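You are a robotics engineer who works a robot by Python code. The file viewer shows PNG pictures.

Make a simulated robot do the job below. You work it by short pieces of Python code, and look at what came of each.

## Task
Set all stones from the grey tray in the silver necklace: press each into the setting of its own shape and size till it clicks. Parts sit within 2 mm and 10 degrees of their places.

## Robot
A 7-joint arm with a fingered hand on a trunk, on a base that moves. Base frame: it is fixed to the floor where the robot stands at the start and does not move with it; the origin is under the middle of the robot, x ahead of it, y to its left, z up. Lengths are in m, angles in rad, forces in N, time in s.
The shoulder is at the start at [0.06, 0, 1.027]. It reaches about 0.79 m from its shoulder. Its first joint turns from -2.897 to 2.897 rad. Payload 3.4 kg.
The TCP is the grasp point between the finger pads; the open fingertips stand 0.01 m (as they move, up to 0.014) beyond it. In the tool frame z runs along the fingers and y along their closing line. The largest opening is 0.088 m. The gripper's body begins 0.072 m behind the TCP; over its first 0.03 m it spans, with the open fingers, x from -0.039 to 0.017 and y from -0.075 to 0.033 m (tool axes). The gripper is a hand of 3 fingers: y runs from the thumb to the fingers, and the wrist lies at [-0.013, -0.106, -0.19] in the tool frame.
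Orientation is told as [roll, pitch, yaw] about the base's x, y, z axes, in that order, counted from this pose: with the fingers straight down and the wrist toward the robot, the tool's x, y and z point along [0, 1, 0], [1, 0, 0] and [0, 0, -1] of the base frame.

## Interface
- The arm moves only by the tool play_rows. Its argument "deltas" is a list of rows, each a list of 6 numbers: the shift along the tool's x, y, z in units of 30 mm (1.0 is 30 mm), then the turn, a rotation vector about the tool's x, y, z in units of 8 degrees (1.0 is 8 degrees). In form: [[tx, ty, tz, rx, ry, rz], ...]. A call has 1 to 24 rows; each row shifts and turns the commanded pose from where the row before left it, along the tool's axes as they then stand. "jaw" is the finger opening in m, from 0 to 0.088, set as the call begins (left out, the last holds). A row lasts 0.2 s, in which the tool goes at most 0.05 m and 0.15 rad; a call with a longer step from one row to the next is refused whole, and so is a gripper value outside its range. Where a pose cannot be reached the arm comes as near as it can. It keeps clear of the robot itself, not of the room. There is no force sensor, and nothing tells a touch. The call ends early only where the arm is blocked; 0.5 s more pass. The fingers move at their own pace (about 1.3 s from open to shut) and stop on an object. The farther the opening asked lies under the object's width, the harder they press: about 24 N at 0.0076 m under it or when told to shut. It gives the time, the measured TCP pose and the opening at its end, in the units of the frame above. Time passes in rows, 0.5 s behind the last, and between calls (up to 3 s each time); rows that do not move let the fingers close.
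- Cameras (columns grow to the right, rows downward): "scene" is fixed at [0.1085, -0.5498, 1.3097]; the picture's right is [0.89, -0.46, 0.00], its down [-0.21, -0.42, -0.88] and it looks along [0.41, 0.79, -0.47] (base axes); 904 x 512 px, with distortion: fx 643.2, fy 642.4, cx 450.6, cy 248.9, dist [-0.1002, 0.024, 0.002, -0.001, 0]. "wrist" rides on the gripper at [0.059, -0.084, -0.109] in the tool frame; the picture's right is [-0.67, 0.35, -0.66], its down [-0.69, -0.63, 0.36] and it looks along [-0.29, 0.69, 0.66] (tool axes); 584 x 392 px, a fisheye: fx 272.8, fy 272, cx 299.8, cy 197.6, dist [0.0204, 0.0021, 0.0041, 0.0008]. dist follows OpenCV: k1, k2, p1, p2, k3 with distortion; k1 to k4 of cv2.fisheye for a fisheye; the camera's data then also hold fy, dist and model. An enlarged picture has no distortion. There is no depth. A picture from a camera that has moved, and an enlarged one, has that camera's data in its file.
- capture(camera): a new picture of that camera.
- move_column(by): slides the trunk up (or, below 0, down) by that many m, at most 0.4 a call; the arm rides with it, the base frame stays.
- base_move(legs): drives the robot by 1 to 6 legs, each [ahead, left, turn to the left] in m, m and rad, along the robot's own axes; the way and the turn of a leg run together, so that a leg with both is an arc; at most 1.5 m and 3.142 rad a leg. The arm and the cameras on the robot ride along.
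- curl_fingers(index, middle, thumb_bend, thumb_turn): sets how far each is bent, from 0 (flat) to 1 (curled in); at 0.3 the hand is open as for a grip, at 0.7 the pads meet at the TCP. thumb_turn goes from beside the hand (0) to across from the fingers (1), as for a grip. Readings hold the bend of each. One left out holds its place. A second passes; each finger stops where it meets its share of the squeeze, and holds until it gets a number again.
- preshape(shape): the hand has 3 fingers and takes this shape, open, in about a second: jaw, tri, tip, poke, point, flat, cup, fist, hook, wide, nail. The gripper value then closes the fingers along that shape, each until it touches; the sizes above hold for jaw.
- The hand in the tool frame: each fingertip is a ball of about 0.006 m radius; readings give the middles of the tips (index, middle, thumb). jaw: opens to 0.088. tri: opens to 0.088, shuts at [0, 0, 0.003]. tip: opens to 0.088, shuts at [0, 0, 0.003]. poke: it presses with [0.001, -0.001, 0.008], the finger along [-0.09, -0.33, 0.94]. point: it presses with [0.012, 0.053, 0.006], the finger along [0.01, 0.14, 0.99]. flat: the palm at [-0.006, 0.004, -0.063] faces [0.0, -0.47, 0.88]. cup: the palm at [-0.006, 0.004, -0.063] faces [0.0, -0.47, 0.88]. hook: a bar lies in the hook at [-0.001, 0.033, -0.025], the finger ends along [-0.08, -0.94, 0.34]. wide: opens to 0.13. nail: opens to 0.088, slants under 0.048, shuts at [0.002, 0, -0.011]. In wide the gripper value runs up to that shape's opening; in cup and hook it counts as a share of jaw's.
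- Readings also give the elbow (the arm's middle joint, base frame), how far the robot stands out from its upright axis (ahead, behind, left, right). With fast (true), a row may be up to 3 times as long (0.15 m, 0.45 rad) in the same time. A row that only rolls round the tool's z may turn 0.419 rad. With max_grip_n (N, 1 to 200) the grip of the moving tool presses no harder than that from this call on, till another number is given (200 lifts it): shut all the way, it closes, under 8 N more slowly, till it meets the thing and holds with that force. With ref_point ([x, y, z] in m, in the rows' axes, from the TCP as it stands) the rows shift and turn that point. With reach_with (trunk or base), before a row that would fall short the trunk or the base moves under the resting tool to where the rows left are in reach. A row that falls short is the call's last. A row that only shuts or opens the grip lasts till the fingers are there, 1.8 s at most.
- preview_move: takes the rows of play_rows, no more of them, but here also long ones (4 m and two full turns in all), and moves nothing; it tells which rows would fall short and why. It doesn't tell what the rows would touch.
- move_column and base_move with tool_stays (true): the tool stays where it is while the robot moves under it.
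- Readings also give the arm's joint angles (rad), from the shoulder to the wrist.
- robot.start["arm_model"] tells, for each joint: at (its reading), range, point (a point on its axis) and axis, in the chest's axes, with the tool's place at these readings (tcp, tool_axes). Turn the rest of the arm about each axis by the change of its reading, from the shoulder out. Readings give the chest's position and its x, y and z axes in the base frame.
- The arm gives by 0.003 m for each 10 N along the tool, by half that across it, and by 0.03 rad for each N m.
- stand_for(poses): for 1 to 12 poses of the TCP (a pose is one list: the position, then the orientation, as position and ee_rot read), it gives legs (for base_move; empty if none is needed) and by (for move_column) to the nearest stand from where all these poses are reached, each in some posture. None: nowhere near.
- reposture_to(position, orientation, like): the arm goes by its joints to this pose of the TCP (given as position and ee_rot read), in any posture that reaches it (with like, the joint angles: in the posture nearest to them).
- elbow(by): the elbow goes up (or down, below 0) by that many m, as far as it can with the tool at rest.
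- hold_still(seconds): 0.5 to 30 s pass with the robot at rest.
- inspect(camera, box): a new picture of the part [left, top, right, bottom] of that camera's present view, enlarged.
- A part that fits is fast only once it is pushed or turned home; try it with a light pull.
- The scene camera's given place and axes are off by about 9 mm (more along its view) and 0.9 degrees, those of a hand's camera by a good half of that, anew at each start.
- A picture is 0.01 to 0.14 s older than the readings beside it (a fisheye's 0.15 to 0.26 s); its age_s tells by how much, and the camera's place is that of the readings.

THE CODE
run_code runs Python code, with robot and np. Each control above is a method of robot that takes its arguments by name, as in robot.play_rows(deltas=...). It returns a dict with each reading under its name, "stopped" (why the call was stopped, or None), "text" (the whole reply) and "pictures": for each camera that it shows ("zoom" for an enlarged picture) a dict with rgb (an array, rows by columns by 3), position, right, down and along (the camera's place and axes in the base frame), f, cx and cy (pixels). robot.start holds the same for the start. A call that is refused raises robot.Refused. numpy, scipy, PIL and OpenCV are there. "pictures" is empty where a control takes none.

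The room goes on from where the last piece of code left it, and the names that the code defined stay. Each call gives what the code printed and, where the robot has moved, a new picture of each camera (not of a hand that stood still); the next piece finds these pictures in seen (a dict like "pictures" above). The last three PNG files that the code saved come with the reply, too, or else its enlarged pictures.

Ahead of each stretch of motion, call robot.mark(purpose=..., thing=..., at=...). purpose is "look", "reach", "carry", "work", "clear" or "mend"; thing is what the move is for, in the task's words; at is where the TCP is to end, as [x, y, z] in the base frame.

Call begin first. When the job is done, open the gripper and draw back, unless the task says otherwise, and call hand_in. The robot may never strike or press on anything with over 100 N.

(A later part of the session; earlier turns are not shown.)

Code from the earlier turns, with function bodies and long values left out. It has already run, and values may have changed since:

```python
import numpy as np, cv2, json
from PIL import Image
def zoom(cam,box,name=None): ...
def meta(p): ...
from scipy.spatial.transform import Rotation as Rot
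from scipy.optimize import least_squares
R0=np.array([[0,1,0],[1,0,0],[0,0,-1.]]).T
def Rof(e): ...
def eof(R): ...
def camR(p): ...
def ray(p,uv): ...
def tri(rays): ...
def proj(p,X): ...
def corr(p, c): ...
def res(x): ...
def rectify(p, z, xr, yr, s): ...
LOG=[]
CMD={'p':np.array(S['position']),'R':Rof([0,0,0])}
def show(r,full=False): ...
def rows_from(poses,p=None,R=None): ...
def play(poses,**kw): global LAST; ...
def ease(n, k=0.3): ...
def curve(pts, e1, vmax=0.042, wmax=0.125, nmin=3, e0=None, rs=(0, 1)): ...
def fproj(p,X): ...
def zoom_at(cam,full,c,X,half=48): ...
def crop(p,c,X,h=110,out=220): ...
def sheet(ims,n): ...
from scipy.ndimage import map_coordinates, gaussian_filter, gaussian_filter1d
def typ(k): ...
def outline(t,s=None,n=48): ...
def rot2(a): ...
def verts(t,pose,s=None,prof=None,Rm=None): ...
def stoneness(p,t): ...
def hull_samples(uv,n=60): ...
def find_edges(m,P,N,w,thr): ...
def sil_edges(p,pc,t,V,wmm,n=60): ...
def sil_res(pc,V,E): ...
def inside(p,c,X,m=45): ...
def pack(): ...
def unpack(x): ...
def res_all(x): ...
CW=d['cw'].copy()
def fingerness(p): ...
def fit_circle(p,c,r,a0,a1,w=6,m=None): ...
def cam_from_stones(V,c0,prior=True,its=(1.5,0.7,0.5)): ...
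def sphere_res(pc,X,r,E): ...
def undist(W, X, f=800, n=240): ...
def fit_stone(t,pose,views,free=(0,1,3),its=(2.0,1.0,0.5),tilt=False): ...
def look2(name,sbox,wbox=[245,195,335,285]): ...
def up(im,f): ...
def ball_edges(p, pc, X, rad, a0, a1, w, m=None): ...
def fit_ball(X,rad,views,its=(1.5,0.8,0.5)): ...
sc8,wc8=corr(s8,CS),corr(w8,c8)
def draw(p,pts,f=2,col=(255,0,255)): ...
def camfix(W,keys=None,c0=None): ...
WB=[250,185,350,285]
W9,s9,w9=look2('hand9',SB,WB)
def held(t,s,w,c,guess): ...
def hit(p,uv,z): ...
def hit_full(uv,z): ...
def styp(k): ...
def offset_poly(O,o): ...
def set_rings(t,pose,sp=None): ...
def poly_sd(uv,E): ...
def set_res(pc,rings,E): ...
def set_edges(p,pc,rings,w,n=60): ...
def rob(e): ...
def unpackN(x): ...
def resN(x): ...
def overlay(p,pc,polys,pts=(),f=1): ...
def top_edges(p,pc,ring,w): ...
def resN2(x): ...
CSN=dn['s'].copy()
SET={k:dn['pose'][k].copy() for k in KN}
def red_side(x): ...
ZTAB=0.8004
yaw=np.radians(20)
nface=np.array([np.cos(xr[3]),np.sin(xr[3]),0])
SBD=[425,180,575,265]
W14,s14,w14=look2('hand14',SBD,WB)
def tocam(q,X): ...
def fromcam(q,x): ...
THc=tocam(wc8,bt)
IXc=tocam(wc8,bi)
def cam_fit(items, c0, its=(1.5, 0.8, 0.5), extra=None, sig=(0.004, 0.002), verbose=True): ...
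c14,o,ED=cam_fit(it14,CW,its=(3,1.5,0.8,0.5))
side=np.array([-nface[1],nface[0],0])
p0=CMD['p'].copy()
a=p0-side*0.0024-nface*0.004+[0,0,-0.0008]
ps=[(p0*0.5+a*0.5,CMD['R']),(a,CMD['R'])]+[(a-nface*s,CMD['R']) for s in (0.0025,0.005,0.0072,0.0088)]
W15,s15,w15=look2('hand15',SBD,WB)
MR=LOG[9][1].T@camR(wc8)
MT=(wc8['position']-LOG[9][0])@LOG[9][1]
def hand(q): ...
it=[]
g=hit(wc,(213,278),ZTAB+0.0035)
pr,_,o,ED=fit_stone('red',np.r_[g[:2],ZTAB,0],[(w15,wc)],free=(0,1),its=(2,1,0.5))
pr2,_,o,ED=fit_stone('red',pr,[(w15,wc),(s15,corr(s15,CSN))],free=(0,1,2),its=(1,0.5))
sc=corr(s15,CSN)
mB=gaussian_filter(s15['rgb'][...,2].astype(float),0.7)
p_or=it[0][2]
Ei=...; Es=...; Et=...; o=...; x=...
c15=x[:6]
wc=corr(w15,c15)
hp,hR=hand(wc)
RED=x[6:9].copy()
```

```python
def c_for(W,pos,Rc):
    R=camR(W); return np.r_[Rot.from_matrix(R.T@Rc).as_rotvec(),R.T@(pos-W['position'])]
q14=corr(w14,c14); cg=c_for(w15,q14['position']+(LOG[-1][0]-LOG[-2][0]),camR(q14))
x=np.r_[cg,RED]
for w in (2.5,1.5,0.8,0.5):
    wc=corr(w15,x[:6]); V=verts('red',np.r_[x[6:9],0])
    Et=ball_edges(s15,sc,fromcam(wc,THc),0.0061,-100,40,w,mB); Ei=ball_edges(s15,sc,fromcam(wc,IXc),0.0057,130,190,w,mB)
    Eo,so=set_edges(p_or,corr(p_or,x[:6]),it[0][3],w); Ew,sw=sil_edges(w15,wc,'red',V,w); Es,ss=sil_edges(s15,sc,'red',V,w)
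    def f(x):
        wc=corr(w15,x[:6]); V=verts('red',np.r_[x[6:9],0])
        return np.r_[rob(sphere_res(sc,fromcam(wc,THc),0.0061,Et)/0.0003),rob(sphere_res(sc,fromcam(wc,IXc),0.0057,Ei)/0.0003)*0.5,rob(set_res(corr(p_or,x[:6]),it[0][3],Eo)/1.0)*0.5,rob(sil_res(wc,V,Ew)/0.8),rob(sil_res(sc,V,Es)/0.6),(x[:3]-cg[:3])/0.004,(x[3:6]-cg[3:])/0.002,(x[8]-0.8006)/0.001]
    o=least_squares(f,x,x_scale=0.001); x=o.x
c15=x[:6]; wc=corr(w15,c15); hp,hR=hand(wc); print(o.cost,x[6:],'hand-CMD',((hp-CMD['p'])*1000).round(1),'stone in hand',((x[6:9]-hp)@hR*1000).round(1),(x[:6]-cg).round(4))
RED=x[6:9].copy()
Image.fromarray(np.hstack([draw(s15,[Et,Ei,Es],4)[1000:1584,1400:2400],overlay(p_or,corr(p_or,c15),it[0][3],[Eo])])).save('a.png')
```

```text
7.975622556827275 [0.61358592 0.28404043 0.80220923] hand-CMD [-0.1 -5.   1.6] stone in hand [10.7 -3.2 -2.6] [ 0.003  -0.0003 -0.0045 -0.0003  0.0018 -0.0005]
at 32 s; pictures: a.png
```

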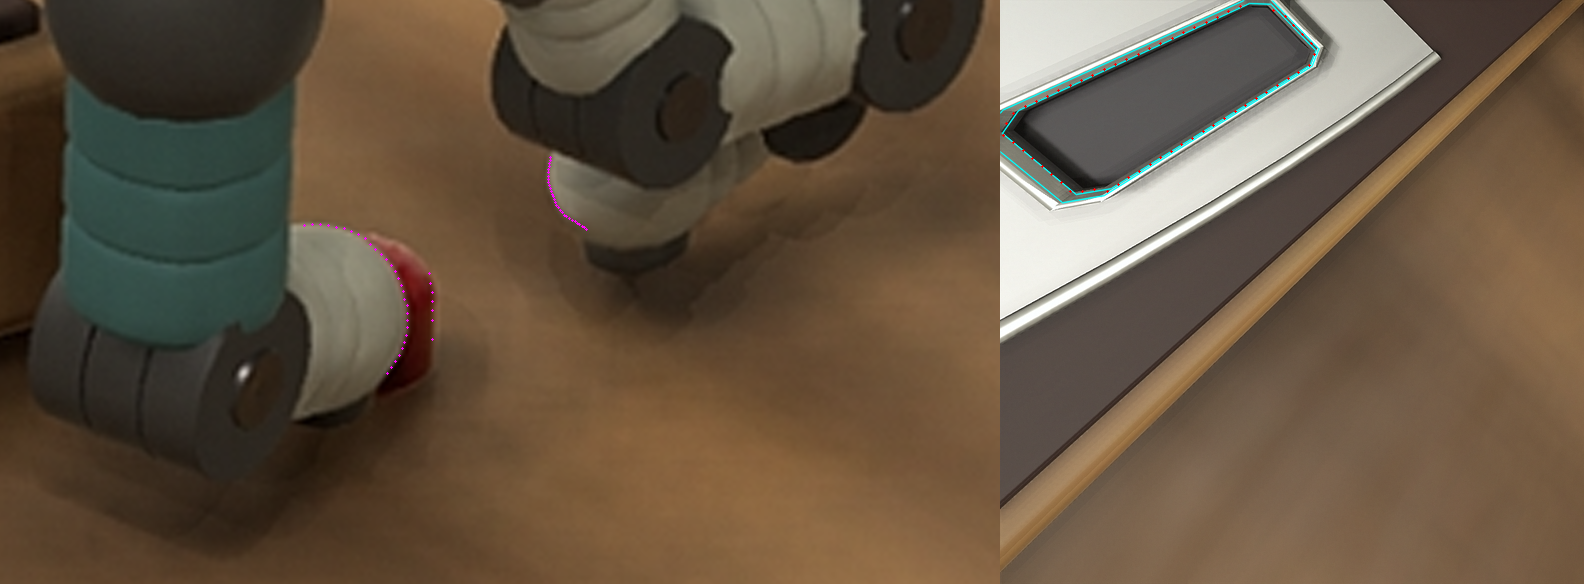

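```python
p0=CMD['p'].copy(); Rn=CMD['R']
tgt=p0+Rn@np.array([0.0078,-0.0028,-0.0021])
robot.mark(purpose='reach',thing='small round red stone',at=tgt.tolist())
r=play(curve([tgt],[0,0,yaw],vmax=0.004))
W16,s16,w16=look2('hand16',SBD,WB)
# stone in the hand frame from the wrist picture alone
def hcam(w):  # the zoom picture's camera, in the hand frame turned so that z is up (x,y,z)=(tool y, tool x, -tool z)
    q=dict(w); q['position']=R0@MT; q['right'],q['down'],q['along']=(R0@MR).T; return q
def in_hand(t,w,guess,free=(0,1,2,3),its=(2,1,0.5,0.4),tilt=False):
    pr,tl,o,ED=fit_stone(t,guess,[(w,hcam(w))],free=free,its=its,tilt=tilt); return pr,tl,o,ED
for nm,w,g in (('9',w9,[0.002,0.0027,0.002]),('15',w15,[-0.003,0.0107,0.0025]),('16',w16,[0,0.003,0.001])):
    pr,_,o,ED=in_hand('red',w,np.r_[g,0]); print(nm,(pr[:3]*1000).round(2),round(o.cost,1),len(ED[0][0]),np.sqrt(np.diag(np.linalg.inv(o.jac.T@o.jac))).round(4))
Image.fromarray(draw(w16,[ED[0][0]],1)).save('b.png');Image.fromarray(up(s16['rgb'][200:420,250:650],3)).save('a.png')
```

```text
t 33.4 pos [0.6168, 0.2838, 0.7997] rot [-0.005, 0.0, 0.349] gap 0.0229 stopped None
   tips [[0.0018, 0.0169, -0.0108], [-0.0066, -0.0027, -0.0405], [0.0016, -0.018, -0.0122]] bend [0.71, 0.93, 0.5, 1.0]
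   meas-cmd mm [ 1.7 -2.6 -0.6] rot [-0.005   0.     -0.0001]
9 [2.   2.78 1.91] 1.1 56 [0.0004 0.0002 0.0005]
15 [-3.25 10.74  2.6 ] 3.1 59 [0.0004 0.0002 0.0005]
16 [-3.22  3.09  0.42] 0.7 42 [0.0005 0.0003 0.0006]
at 33 s; pictures: scene, wrist, b.png, a.png
```

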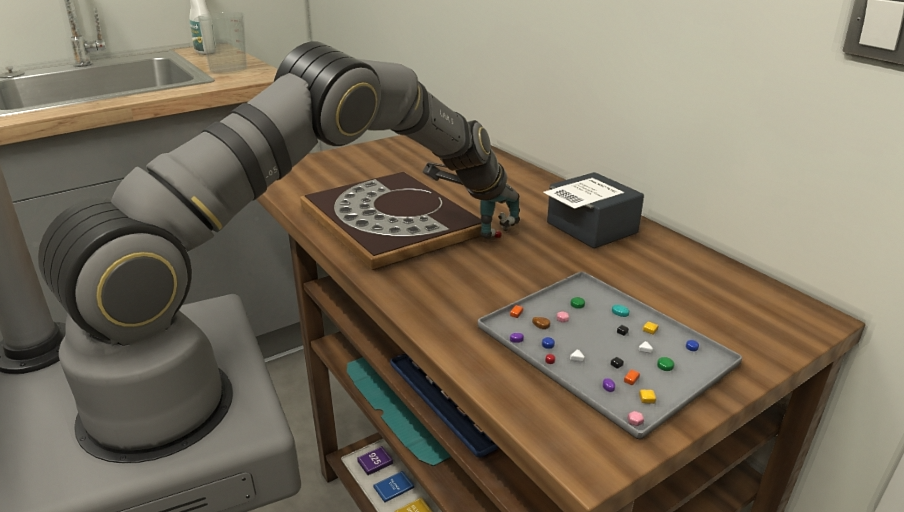

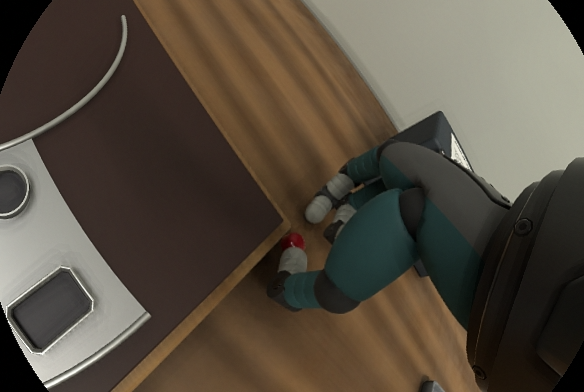

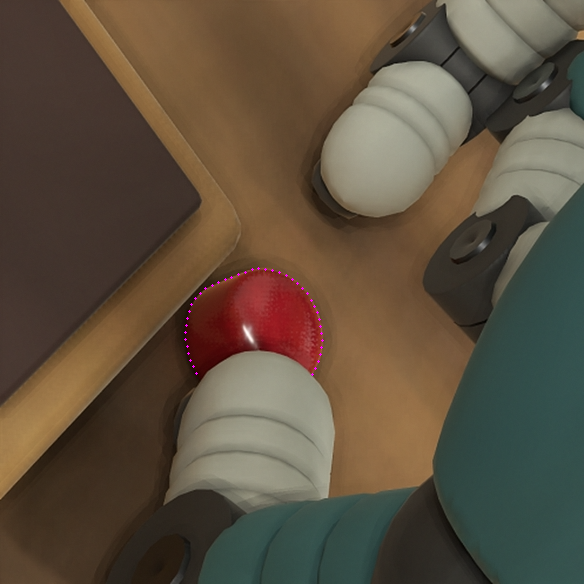

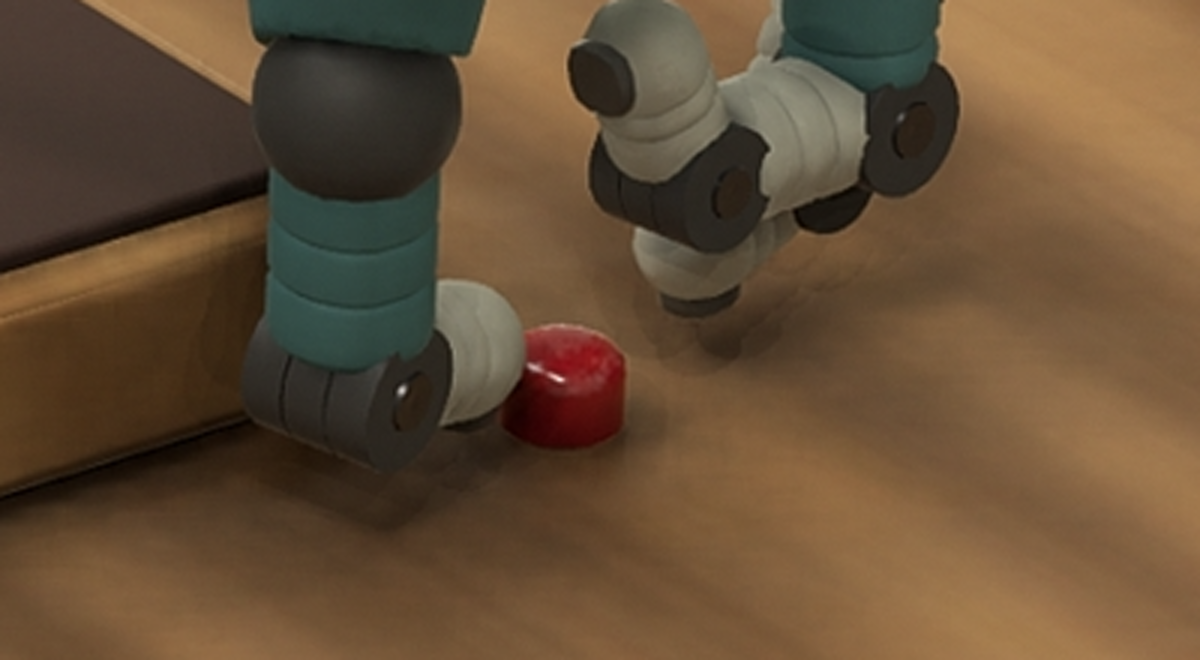

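```python
sc=corr(s16,CSN); mB=gaussian_filter(s16['rgb'][...,2].astype(float),0.7)
its_=[]
for k in ('orangeR','redR'):
    p=zoom_at('wrist',W16,CW,SET[k][:3],half=40); its_.append((p,set_rings(styp(k),SET[k])))
q15=corr(w15,c15); cg=c_for(w16,q15['position']+(LOG[-1][0]-LOG[-2][0]),camR(q15))
x=np.r_[cg,RED]
for w in (2.5,1.5,0.8,0.5):
    wc=corr(w16,x[:6]); V=verts('red',np.r_[x[6:9],0])
    Et=ball_edges(s16,sc,fromcam(wc,THc),0.0061,-40,40,w,mB); Ei=ball_edges(s16,sc,fromcam(wc,IXc),0.0057,130,190,w,mB)
    EO=[set_edges(p,corr(p,x[:6]),G,w) for p,G in its_]; Ew,sw=sil_edges(w16,wc,'red',V,w); Es,ss=sil_edges(s16,sc,'red',V,w)
    def f(x):
        wc=corr(w16,x[:6]); V=verts('red',np.r_[x[6:9],0])
        return np.r_[rob(sphere_res(sc,fromcam(wc,THc),0.0061,Et)/0.0003)*0.5,rob(sphere_res(sc,fromcam(wc,IXc),0.0057,Ei)/0.0003)*0.5,np.concatenate([rob(set_res(corr(p,x[:6]),G,E)/1.0)*0.5 for (p,G),(E,s) in zip(its_,EO)]),rob(sil_res(wc,V,Ew)/0.8),rob(sil_res(sc,V,Es)/0.6),(x[:3]-cg[:3])/0.004,(x[3:6]-cg[3:])/0.003,(x[8]-0.8008)/0.001]
    o=least_squares(f,x,x_scale=0.001); x=o.x
c16=x[:6]; wc=corr(w16,c16); hp,hR=hand(wc); print(o.cost,x[6:],'hand-CMD',((hp-CMD['p'])*1000).round(1),'stone in hand',((x[6:9]-hp)@hR*1000).round(1),(x[:6]-cg).round(4),eof(hR))
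RED=x[6:9].copy()
Image.fromarray(np.hstack([draw(s16,[Et,Ei,Es],4)[950:1534,1300:2300]]+[overlay(p,corr(p,c16),G,[E]) for (p,G),(E,s) in zip(its_,EO)])).save('a.png')
```

```text
6.540621204256428 [0.61249886 0.28244422 0.8008783 ] hand-CMD [ 0.2 -5.5  1.6] stone in hand [ 2.4 -2.1  1. ] [ 0.0007  0.0006 -0.0011  0.0003  0.0005  0.0002] [-0.00915266 -0.00269155  0.35078959]
at 33 s; pictures: none, as the robot has not moved
```

```python
r=robot.hold_still(seconds=0.5); show(r)
w16a,s16a=w16,s16; q16a=corr(w16,c16)
W16,s16,w16=look2('hand16b',SBD,WB)
sc=corr(s16,CSN); mB=gaussian_filter(s16['rgb'][...,2].astype(float),0.7)
its_=[]
for k in ('orangeR','redR'):
    p=zoom_at('wrist',W16,CW,SET[k][:3],half=40); its_.append((p,set_rings(styp(k),SET[k])))
cg=c_for(w16,q16a['position'],camR(q16a))
x=np.r_[cg,RED]
for w in (2,1.5,0.8,0.5):
    wc=corr(w16,x[:6]); V=verts('red',np.r_[x[6:9],0])
    Et=ball_edges(s16,sc,fromcam(wc,THc),0.0061,-40,40,w,mB); Ei=ball_edges(s16,sc,fromcam(wc,IXc),0.0057,130,190,w,mB)
    EO=[set_edges(p,corr(p,x[:6]),G,w) for p,G in its_]; Ew,sw=sil_edges(w16,wc,'red',V,w); Es,ss=sil_edges(s16,sc,'red',V,w)
    o=least_squares(f,x,x_scale=0.001); x=o.x
c16=x[:6]; wc=corr(w16,c16); hp,hR=hand(wc); print(o.cost,x[6:],'hand-CMD',((hp-CMD['p'])*1000).round(1),'stone in hand',((x[6:9]-hp)@hR*1000).round(1),(x[:6]-cg).round(4),eof(hR))
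RED=x[6:9].copy()
pr,_,o,ED=in_hand('red',w16,np.r_[-0.002,0.003,0,0]); print((pr[:3]*1000).round(2))
Image.fromarray(np.hstack([w16a['rgb'],w16['rgb'],draw(s16,[Et,Ei,Es],4)[950:1534,1300:2000]])).save('a.png')
```

```text
t 33.9 pos [0.6167, 0.2838, 0.7999] rot [-0.005, 0.002, 0.349] gap 0.0229 stopped None
   tips [[0.0018, 0.0169, -0.0108], [-0.0066, -0.0027, -0.0405], [0.0016, -0.018, -0.0122]] bend [0.71, 0.93, 0.5, 1.0]
4.1720829757677365 [0.61273031 0.28267776 0.80073658] hand-CMD [ 0.2 -3.8  0.9] stone in hand [ 0.9 -2.4  0.4] [-0.0014  0.      0.0022 -0.0013 -0.0015  0.0005] [-0.00816894 -0.00241896  0.3484161 ]
[-2.39  0.9  -0.44]
at 34 s; pictures: scene, wrist, a.png
```

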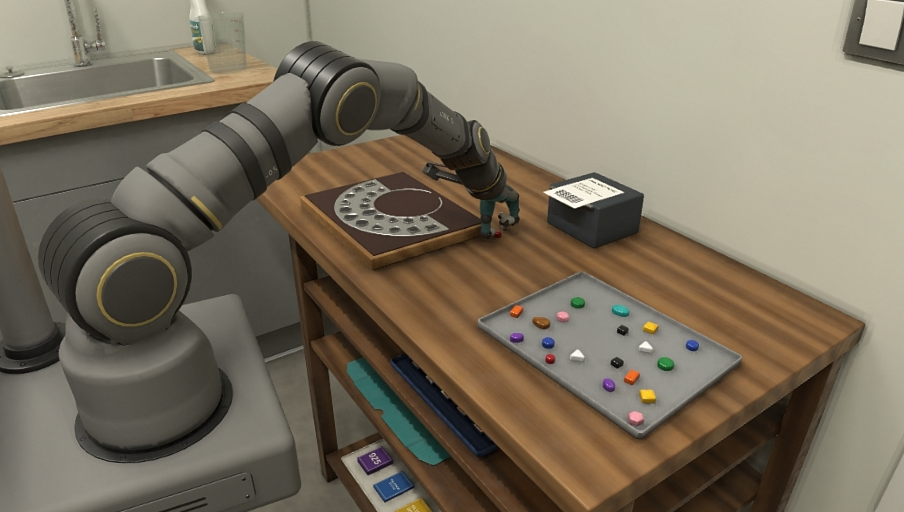

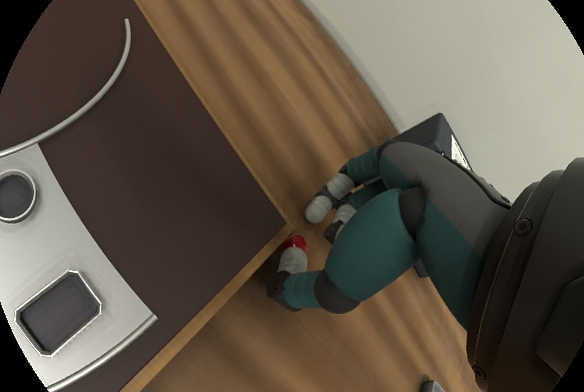

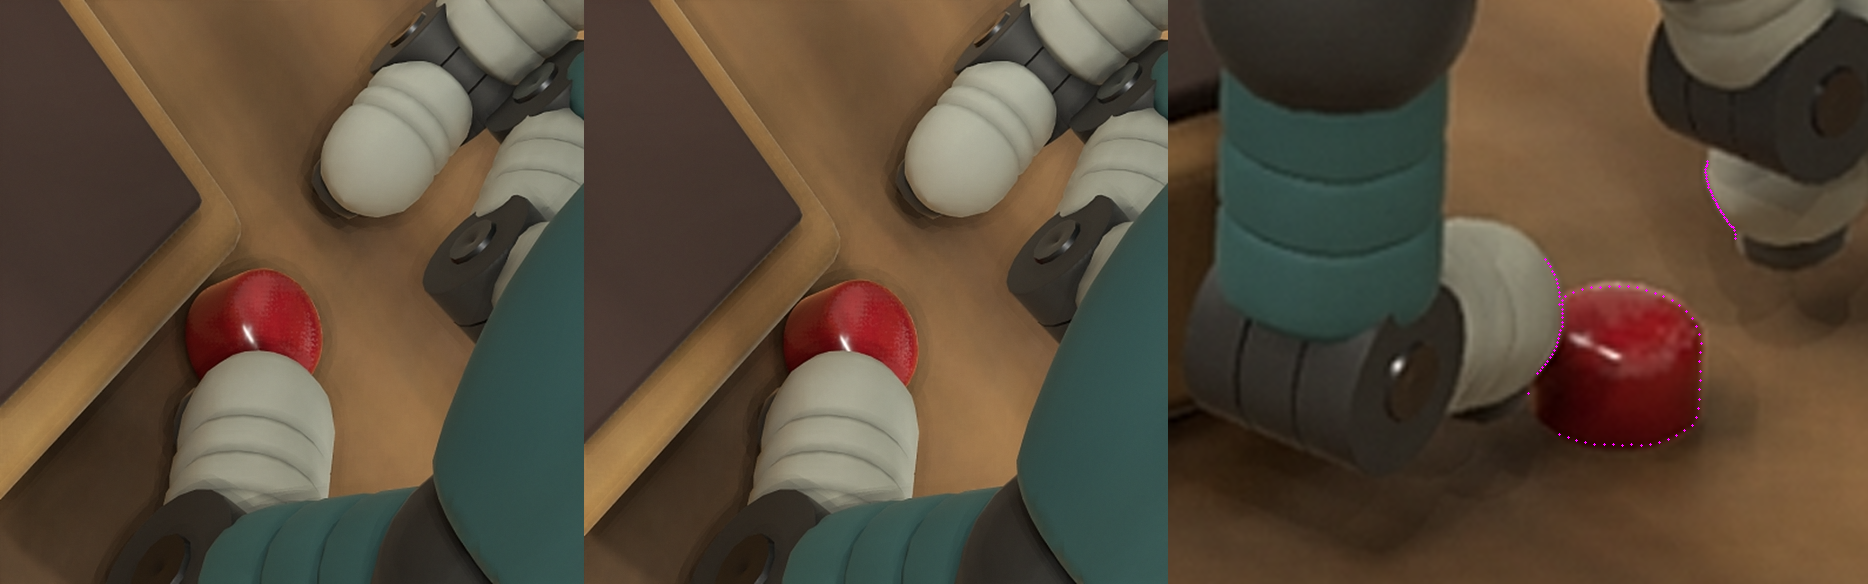

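```python
def still(ps,n=1): return ps+[ps[-1]]*n
p0=CMD['p'].copy(); Rn=CMD['R']
tgt=p0+Rn@np.array([-0.0020,-0.0019,0.0012])
r=play(still([(tgt,Rn)],2))
HW=[]
def peek(t,g,**kw):
    w=zoom('wrist',WB); pr,tl,o,ED=in_hand(t,w,g,**kw); HW.append(draw(w,[ED[0][0]],1))
    print('   in hand (y,x,up)',(pr[:3]*1000).round(2),'ang',round(np.degrees(pr[3]),1),'tilt',tl,'cost',round(o.cost,1),len(ED[0][0])); return pr,w
g,w=peek('red',np.r_[-0.0005,0.0029,0.0008,0])
if abs(g[1]-0.0029)<0.0008 and -0.0002<g[2]<0.002:
    r=play(still([(CMD['p'],Rn)],1),jaw=0.0,max_grip_n=3)
    g1,w=peek('red',g,free=(0,1))
    robot.mark(purpose='carry',thing='small round red stone',at=[0.505,0.349,0.83])
    r=play(still([(CMD['p']+[0,0,0.004],Rn)],1))
    g2,w=peek('red',g1,free=(0,2))
    for i in range(2):
        r=robot.hold_still(seconds=1.0); print(r['time_s'],r['finger_gap']); g2,w=peek('red',g2,free=(0,2))
    s17=zoom('scene',SBD)
    Image.fromarray(up(s17['rgb'][200:420,250:650],3)).save('a.png')
Image.fromarray(sheet([h[130:430,100:430] for h in HW],5)).save('b.png')
```

```text
t 34.5 pos [0.6153, 0.2836, 0.7996] rot [-0.005, 0.002, 0.349] gap 0.0229 stopped None
   tips [[0.0018, 0.0169, -0.0108], [-0.0066, -0.0027, -0.0405], [0.0016, -0.018, -0.0122]] bend [0.71, 0.93, 0.5, 1.0]
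   meas-cmd mm [ 1.3 -0.3  0.5] rot [-0.005   0.002  -0.0001]
   in hand (y,x,up) [-0.85  1.88  1.07] ang 0.0 tilt None cost 0.7 45
at 35 s; pictures: scene, wrist, b.png
```

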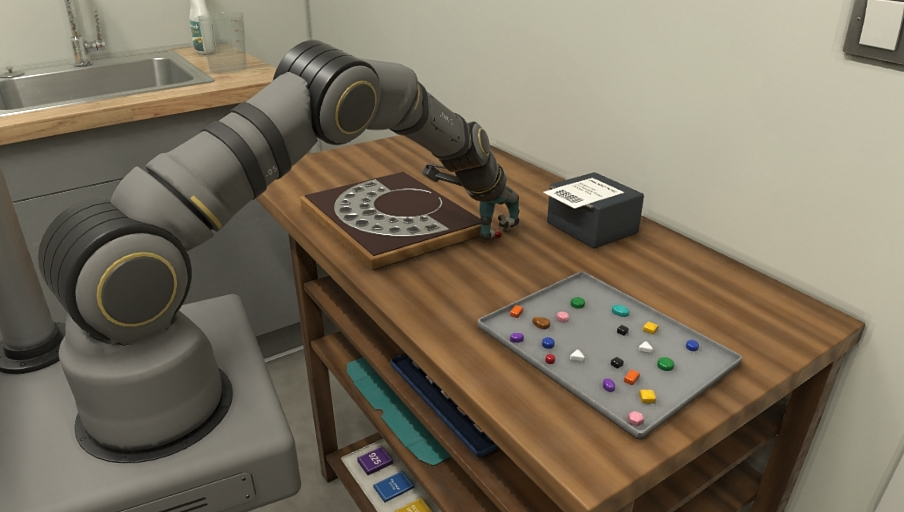

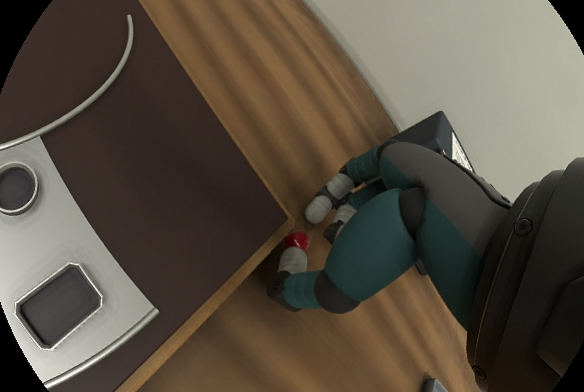

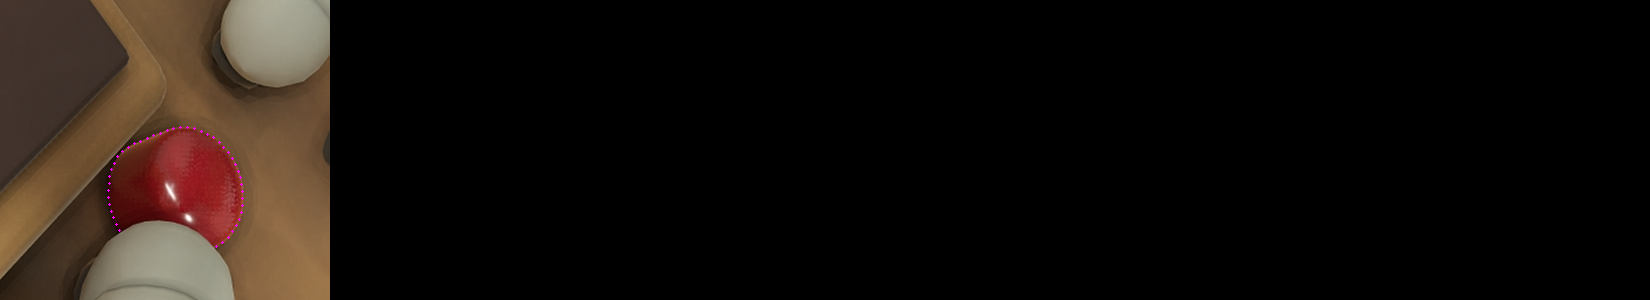

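```python
print(LAST['text'])
r=robot.hold_still(seconds=0.5); show(r)
g,w=peek('red',g)
```

```text
time_s: 34.5
position: [0.6153, 0.2836, 0.7996]
ee_rot: [-0.005, 0.002, 0.349]
finger_gap: 0.0229
shape: nail
bend: [0.71, 0.93, 0.5, 1.0]
fingertips: [[0.0018, 0.0169, -0.0108], [-0.0066, -0.0027, -0.0405], [0.0016, -0.018, -0.0122]]
joint angles: [-0.326, 1.033, 0.25, 1.147, -0.663, 0.391, 0.578]
elbow: [0.2849, 0.0858, 1.1299]
joints allow a turn about the tool's z of: [0.873, -0.873]
trunk travel left (down, up): [-0.5, 0.09]
robot x, y, heading: [0.0015, -0.0017, 0.003]
stands out: [0.665, 0.245, 0.322, 0.236]
chest position: [0.0004, 0.0011, 1.026]
chest axes: [[1.0, 0.0, -0.0001], [0.0, 1.0, -0.001], [0.0001, 0.001, 1.0]]
t 35.0 pos [0.6154, 0.2836, 0.7997] rot [-0.005, 0.002, 0.349] gap 0.0229 stopped None
   tips [[0.0018, 0.0169, -0.0108], [-0.0066, -0.0027, -0.0405], [0.0016, -0.018, -0.0122]] bend [0.71, 0.93, 0.5, 1.0]
   in hand (y,x,up) [-0.65  2.36  1.43] ang 0.0 tilt None cost 0.7 46
at 35 s; pictures: scene, wrist, 263_zoom.png
```

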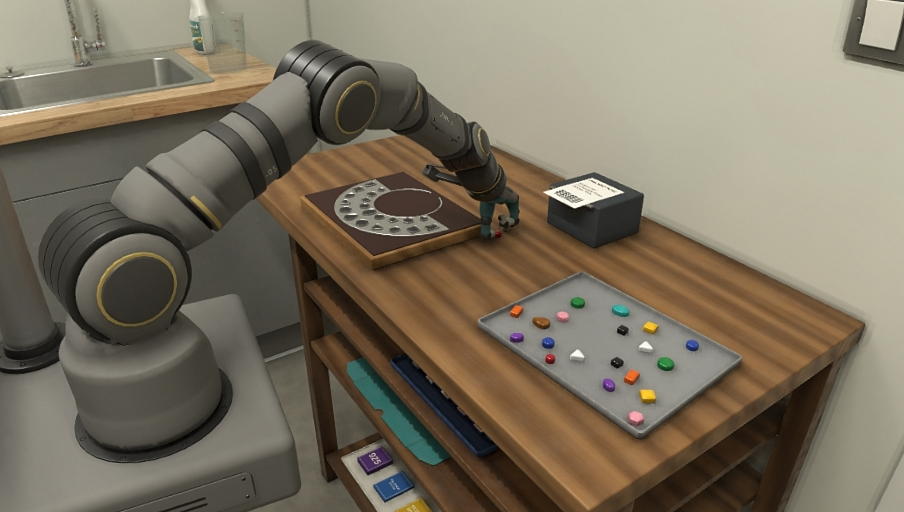

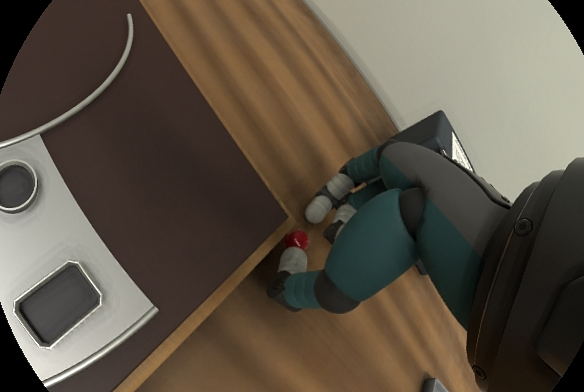

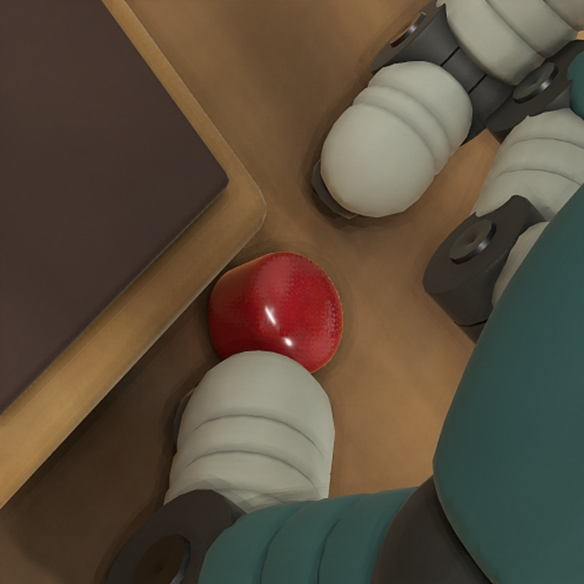

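```python
HW=[HW[-1]]
r=play([(CMD['p'],Rn)],jaw=0.0,max_grip_n=3)
g1,w=peek('red',g,free=(0,1))
robot.mark(purpose='carry',thing='small round red stone',at=[0.505,0.349,0.83])
r=play(still([(CMD['p']+[0,0,0.004],Rn)],4))
g2,w=peek('red',g1,free=(0,2))
for i in range(2):
    r=robot.hold_still(seconds=1.0); print(r['time_s'],r['finger_gap']); g2,w=peek('red',g2,free=(0,2))
s17=zoom('scene',SBD)
Image.fromarray(up(s17['rgb'][200:420,250:650],3)).save('a.png')
Image.fromarray(sheet([h[130:430,100:430] for h in HW],5)).save('b.png')
```

```text
t 36.4 pos [0.6153, 0.2836, 0.7998] rot [-0.005, 0.002, 0.349] gap 0.0065 stopped None
   tips [[0.0029, 0.0062, -0.0103], [-0.0074, -0.0035, -0.0423], [0.0028, -0.013, -0.0116]] bend [0.75, 0.95, 0.5, 1.0]
   meas-cmd mm [ 1.3 -0.3  0.7] rot [-0.005   0.002  -0.0001]
   in hand (y,x,up) [-1.95  2.42  1.43] ang 0.0 tilt None cost 2.0 35
t 37.5 pos [0.6158, 0.2818, 0.8036] rot [-0.005, 0.0, 0.349] gap 0.0047 stopped None
   tips [[0.0036, 0.0074, -0.0089], [-0.0078, -0.0024, -0.0439], [0.0019, -0.0128, -0.0106]] bend [0.74, 0.97, 0.5, 1.0]
   meas-cmd mm [ 1.8 -2.1  0.5] rot [-0.005   0.     -0.0001]
   in hand (y,x,up) [-0.84  2.42 -0.12] ang 0.0 tilt None cost 2.5 34
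38.5 0.0047
   in hand (y,x,up) [-0.84  2.42 -0.12] ang 0.0 tilt None cost 2.5 34
39.5 0.0047
   in hand (y,x,up) [-0.85  2.42 -0.12] ang 0.0 tilt None cost 2.4 34
at 40 s; pictures: scene, wrist, a.png, b.png
```

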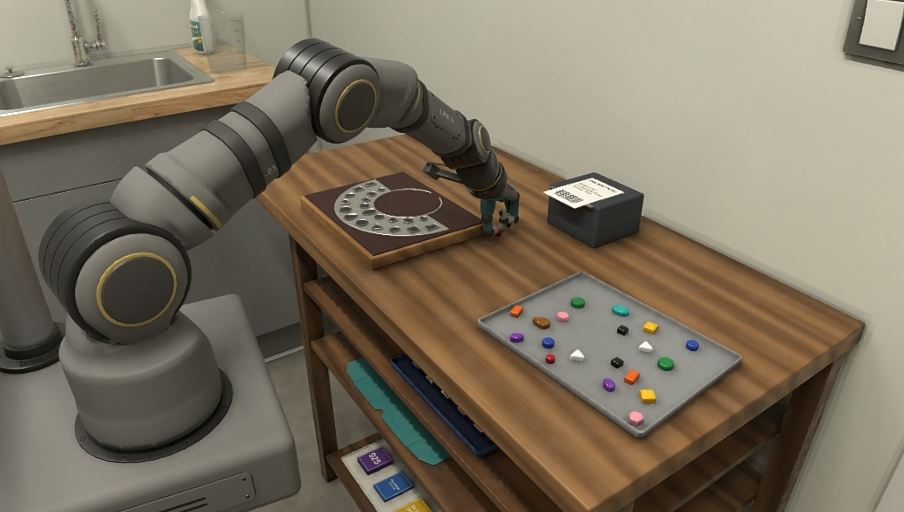

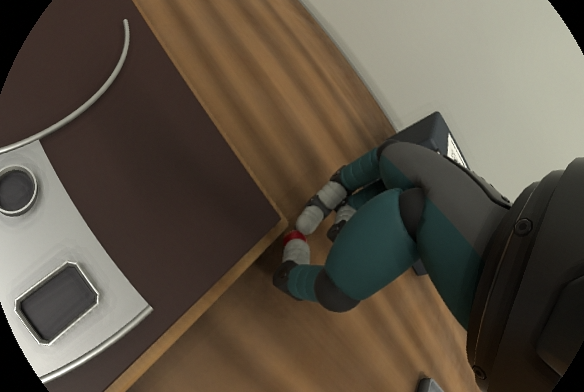

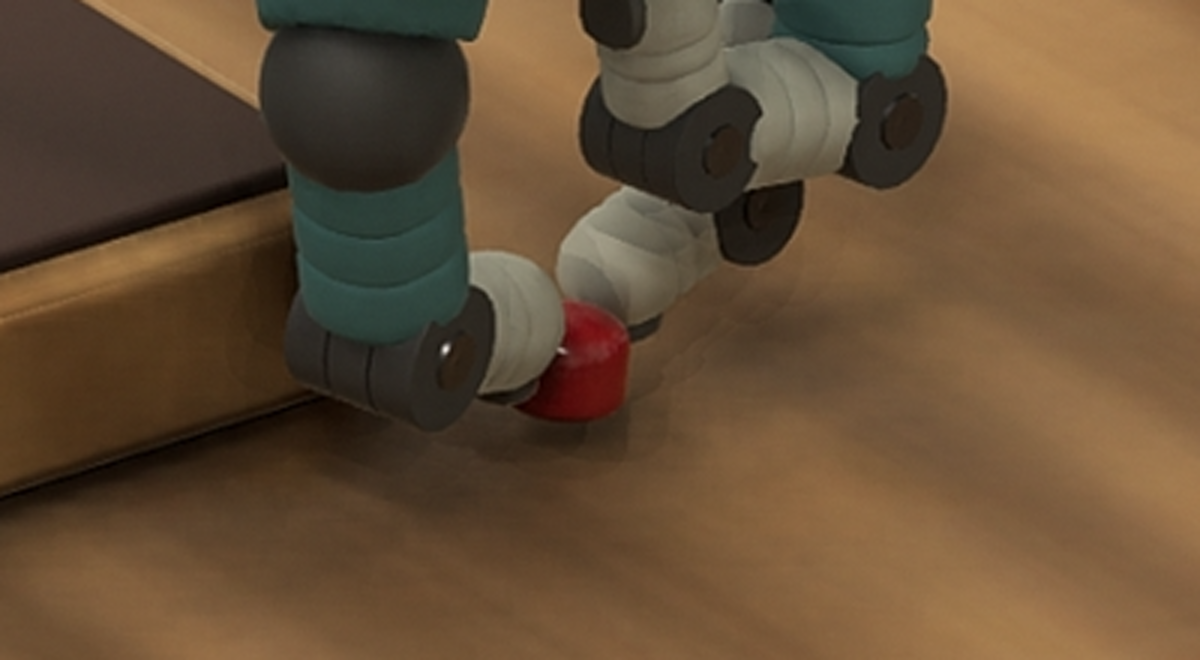

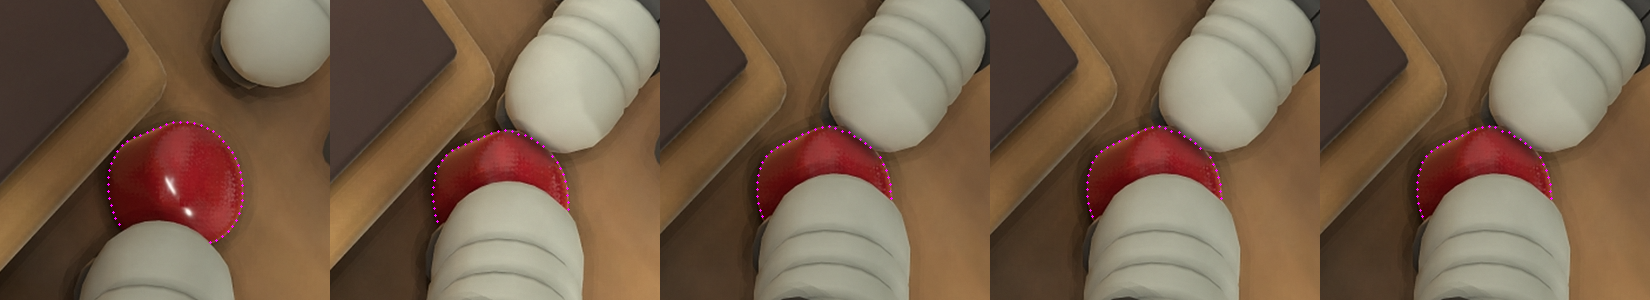

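```python
def set_items(W,keys,c=None):
    return [('set',styp(k),zoom_at('wrist',W,CW if c is None else c,SET[k][:3],half=40),set_rings(styp(k),SET[k])) for k in keys]
W17=robot.capture(camera='wrist')['pictures']['wrist']; w17=zoom('wrist',WB)
q16=corr(w16,c16); cg=c_for(w17,q16['position']+(LOG[-1][0]-LOG[-4][0]),camR(q16))
c17,o,ED=cam_fit(set_items(W17,['orangeR','redR']),cg,sig=(0.002,0.002))
wc=corr(w17,c17); hp,hR=hand(wc); print('hand-CMD',((hp-CMD['p'])*1000).round(1))
gw=hp+hR@R0.T@g2[:3]
for tilt in (False,True):
    pr,tl,o,ED=fit_stone('red',np.r_[gw,0],[(w17,wc),(s17,corr(s17,CSN))],free=(0,1,2),its=(1.5,1,0.5,0.4),tilt=tilt)
    print(pr,tl,'in hand',((pr[:3]-hp)@hR*1000).round(1),round(o.cost,1),[len(e[0]) for e in ED])
pr_,tl_,o,_=in_hand('red',w17,g2,tilt=True); print(pr_*1000,tl_,o.cost,np.sqrt(np.diag(np.linalg.inv(o.jac.T@o.jac))))
Image.fromarray(np.hstack([draw(s17,[ED[1][0]],4)[950:1534,1300:2000],draw(w17,[ED[0][0]],1)])).save('a.png')
```

```text
fit: cost 10.6 pts [57, 48] dc [ 0.2  8.   0.4 -0.7  0.6  1.2]
hand-CMD [ 0.3 -4.   0.3]
[0.61234198 0.28201969 0.80374381 0.        ] None in hand [ 2.7 -1.2 -0.3] 5.7 [34, 35]
[0.6122257  0.2819257  0.80369529 0.        ] [-0.03002387  0.04790252] in hand [ 2.6 -1.3 -0.3] 4.7 [34, 35]
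[-0.88150108  2.39386084 -0.21863305  0.        ] [0.00069409 0.04146923] 2.3364385874451172 [0.00241843 0.0013929  0.00256963 0.06108566 0.10018683]
at 40 s; pictures: a.png
```

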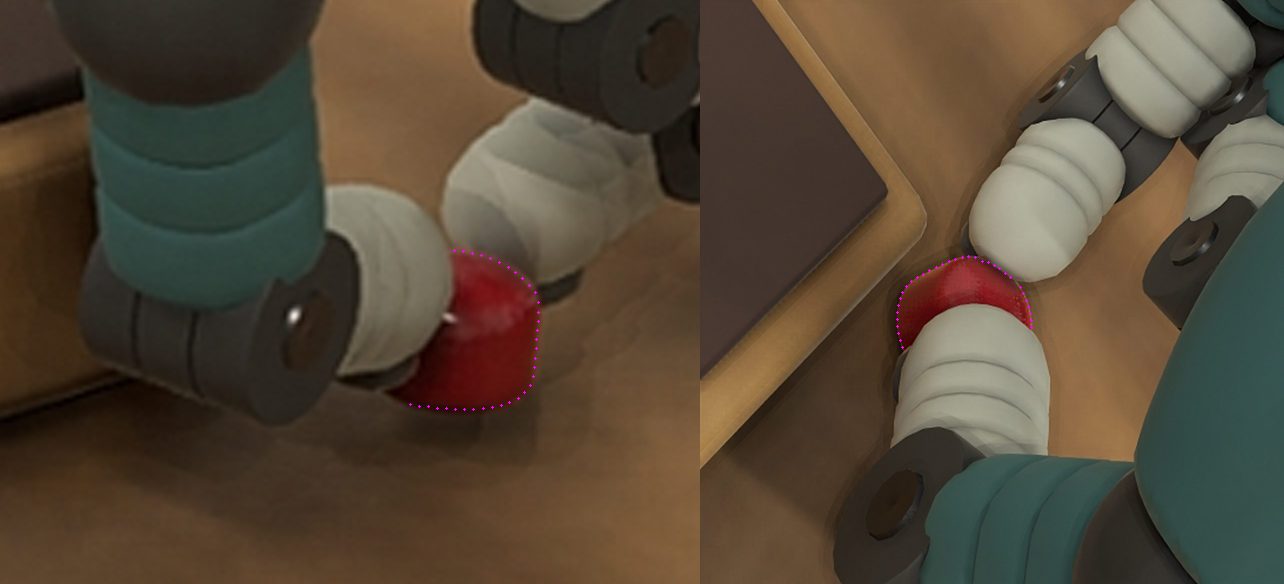

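```python
HP=np.array([0.0026,-0.0012,-0.0003])
yaw=np.radians(-15); Rn=Rof([0,0,yaw])
tgt=SET['redR'][:3]+[0,0,0.005]-Rn@HP-np.array([-0.0002,-0.0027,0.0006])
p0=CMD['p'].copy()
ps=curve([p0+[0,0,0.055],p0*0.75+tgt*0.25+[0,0,0.045],tgt+[0,0,0.028],tgt],[0,0,yaw],vmax=0.02,rs=(0.2,0.9))
print(len(ps),np.array([np.r_[q,np.degrees(eof(Q)[2])] for q,Q in ps]).round(3))
robot.mark(purpose='carry',thing='small round red stone',at=(tgt-[0,0,0.007]).tolist())
r=play(still(ps,4))
SBN=[355,165,505,250]
W18,s18,w18=look2('hand18',SBN,WB)
Image.fromarray(up(s18['rgb'][200:420,220:620],3)).save('a.png'); Image.fromarray(w18['rgb']).save('b.png')
```

```text
12 [[  0.614   0.284   0.806  20.   ]
 [  0.614   0.284   0.814  20.   ]
 [  0.611   0.286   0.827  20.   ]
 [  0.601   0.292   0.842  16.842]
 [  0.586   0.301   0.85   10.921]
 [  0.569   0.311   0.853   5.   ]
 [  0.553   0.321   0.854  -0.921]
 [  0.536   0.331   0.852  -6.842]
 [  0.52    0.34    0.849 -12.599]
 [  0.51    0.346   0.843 -15.   ]
 [  0.506   0.349   0.836 -15.   ]
 [  0.506   0.349   0.833 -15.   ]]
t 42.8 pos [0.5077, 0.3482, 0.834] rot [-0.005, 0.002, -0.264] gap 0.0045 stopped None
   tips [[0.0036, 0.0074, -0.0089], [-0.0078, -0.0024, -0.0439], [0.0019, -0.0128, -0.0106]] bend [0.74, 0.97, 0.5, 1.0]
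   meas-cmd mm [ 2.  -0.6  0.7] rot [-0.005   0.002  -0.0022]
at 43 s; pictures: scene, wrist, a.png, b.png
```

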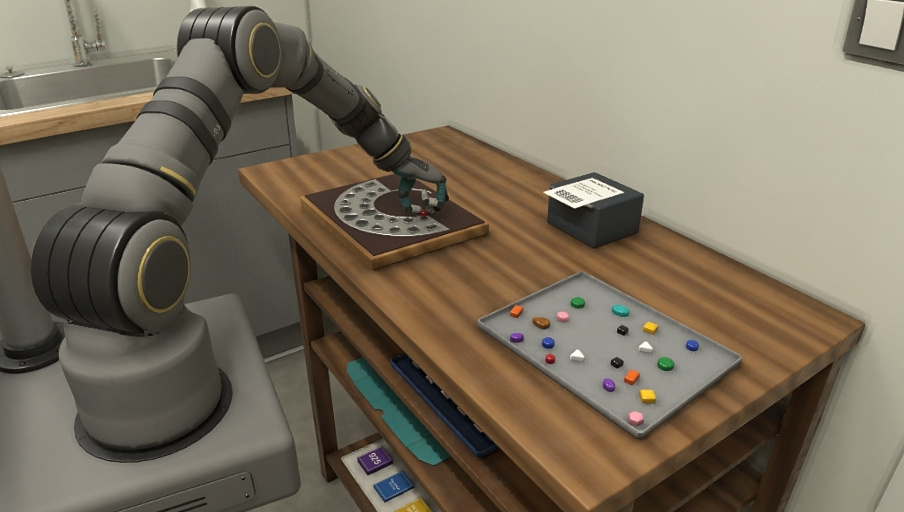

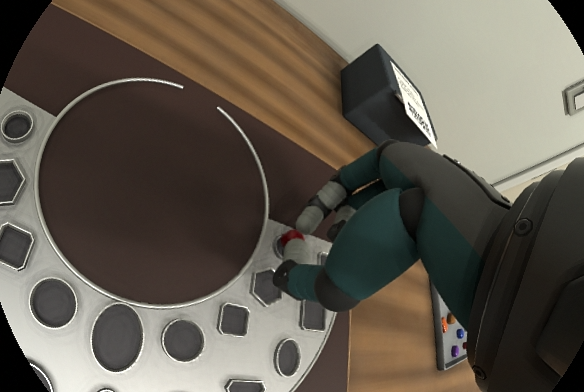

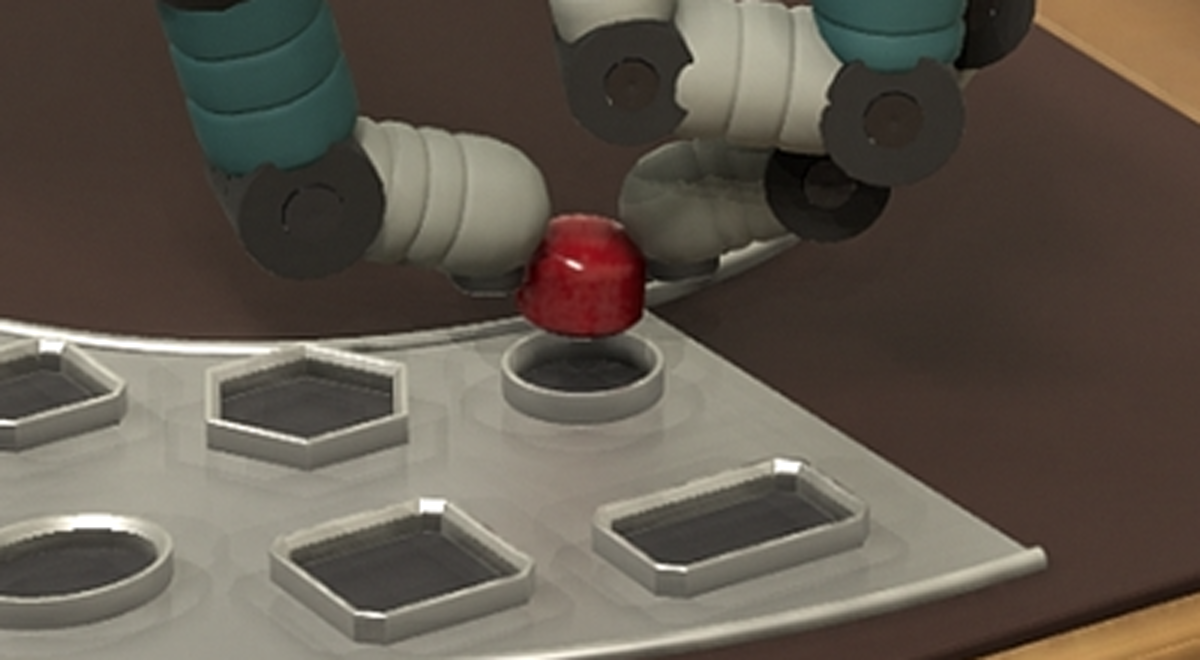

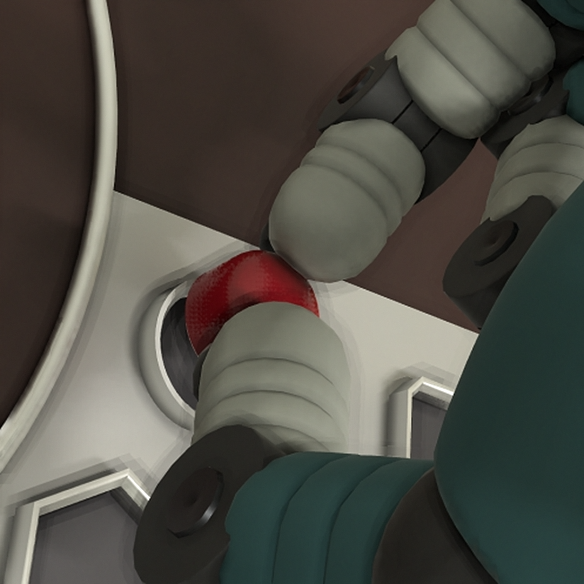

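```python
def visible_sets(W,c,maxn=7,skip=()):
    q=corr(W,c); out=[]
    for k in SET:
        if k in skip: continue
        u,v=fproj(q,SET[k][:3])[0]
        if 22<u<275 and 20<v<370 and np.hypot(u-300,v-198)<300 and not (u>255 and 215<v<320) or (255<u<330 and 335<v<372): out.append((np.hypot(u-290,v-245),k))
    out.sort(); return [k for _,k in out[:maxn]]
ks=visible_sets(W18,CW,9); print(ks)
c18,o,ED=cam_fit(set_items(W18,ks),CW,its=(2.5,1.2,0.6,0.4))
wc=corr(w18,c18); hp,hR=hand(wc); print('hand-CMD',((hp-CMD['p'])*1000).round(1),eof(hR)-eof(CMD['R']))
gw=hp+hR@HP
for tilt in (False,True):
    pr,tl,o,ED=fit_stone('red',np.r_[gw,0],[(w18,wc),(s18,corr(s18,CSN))],free=(0,1,2),its=(2,1,0.5,0.4),tilt=tilt)
    print('stone-setting',((pr-SET['redR'])[:3]*1000).round(2),tl,'in hand',((pr[:3]-hp)@hR*1000).round(1),round(o.cost,1),[len(e[0]) for e in ED])
RG=set_rings('red',SET['redR'])
Image.fromarray(np.hstack([overlay(s18,corr(s18,CSN),RG,[ED[1][0]],4)[950:1534,1300:2000],overlay(w18,wc,RG,[ED[0][0]])])).save('a.png')
```

```text
['blackR', 'purpleR', 'blueR', 'teal', 'blueL', 'redL']
   fit: cost 38.5 pts [59, 60, 57, 41, 34, 58] dc [ 1.8 -0.4 -1.7  0.6 -0.4  3.2]
hand-CMD [ 0.3 -2.   0.3] [-0.00243954  0.00230154  0.00042613]
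stone-setting [0.75 1.92 4.34] None in hand [ 3.9 -1.3  0.1] 5.4 [29, 49]
stone-setting [0.52 1.95 4.3 ] [0.01272325 0.0702813 ] in hand [ 3.8 -1.5  0.1] 4.6 [29, 49]
at 43 s; pictures: a.png
```

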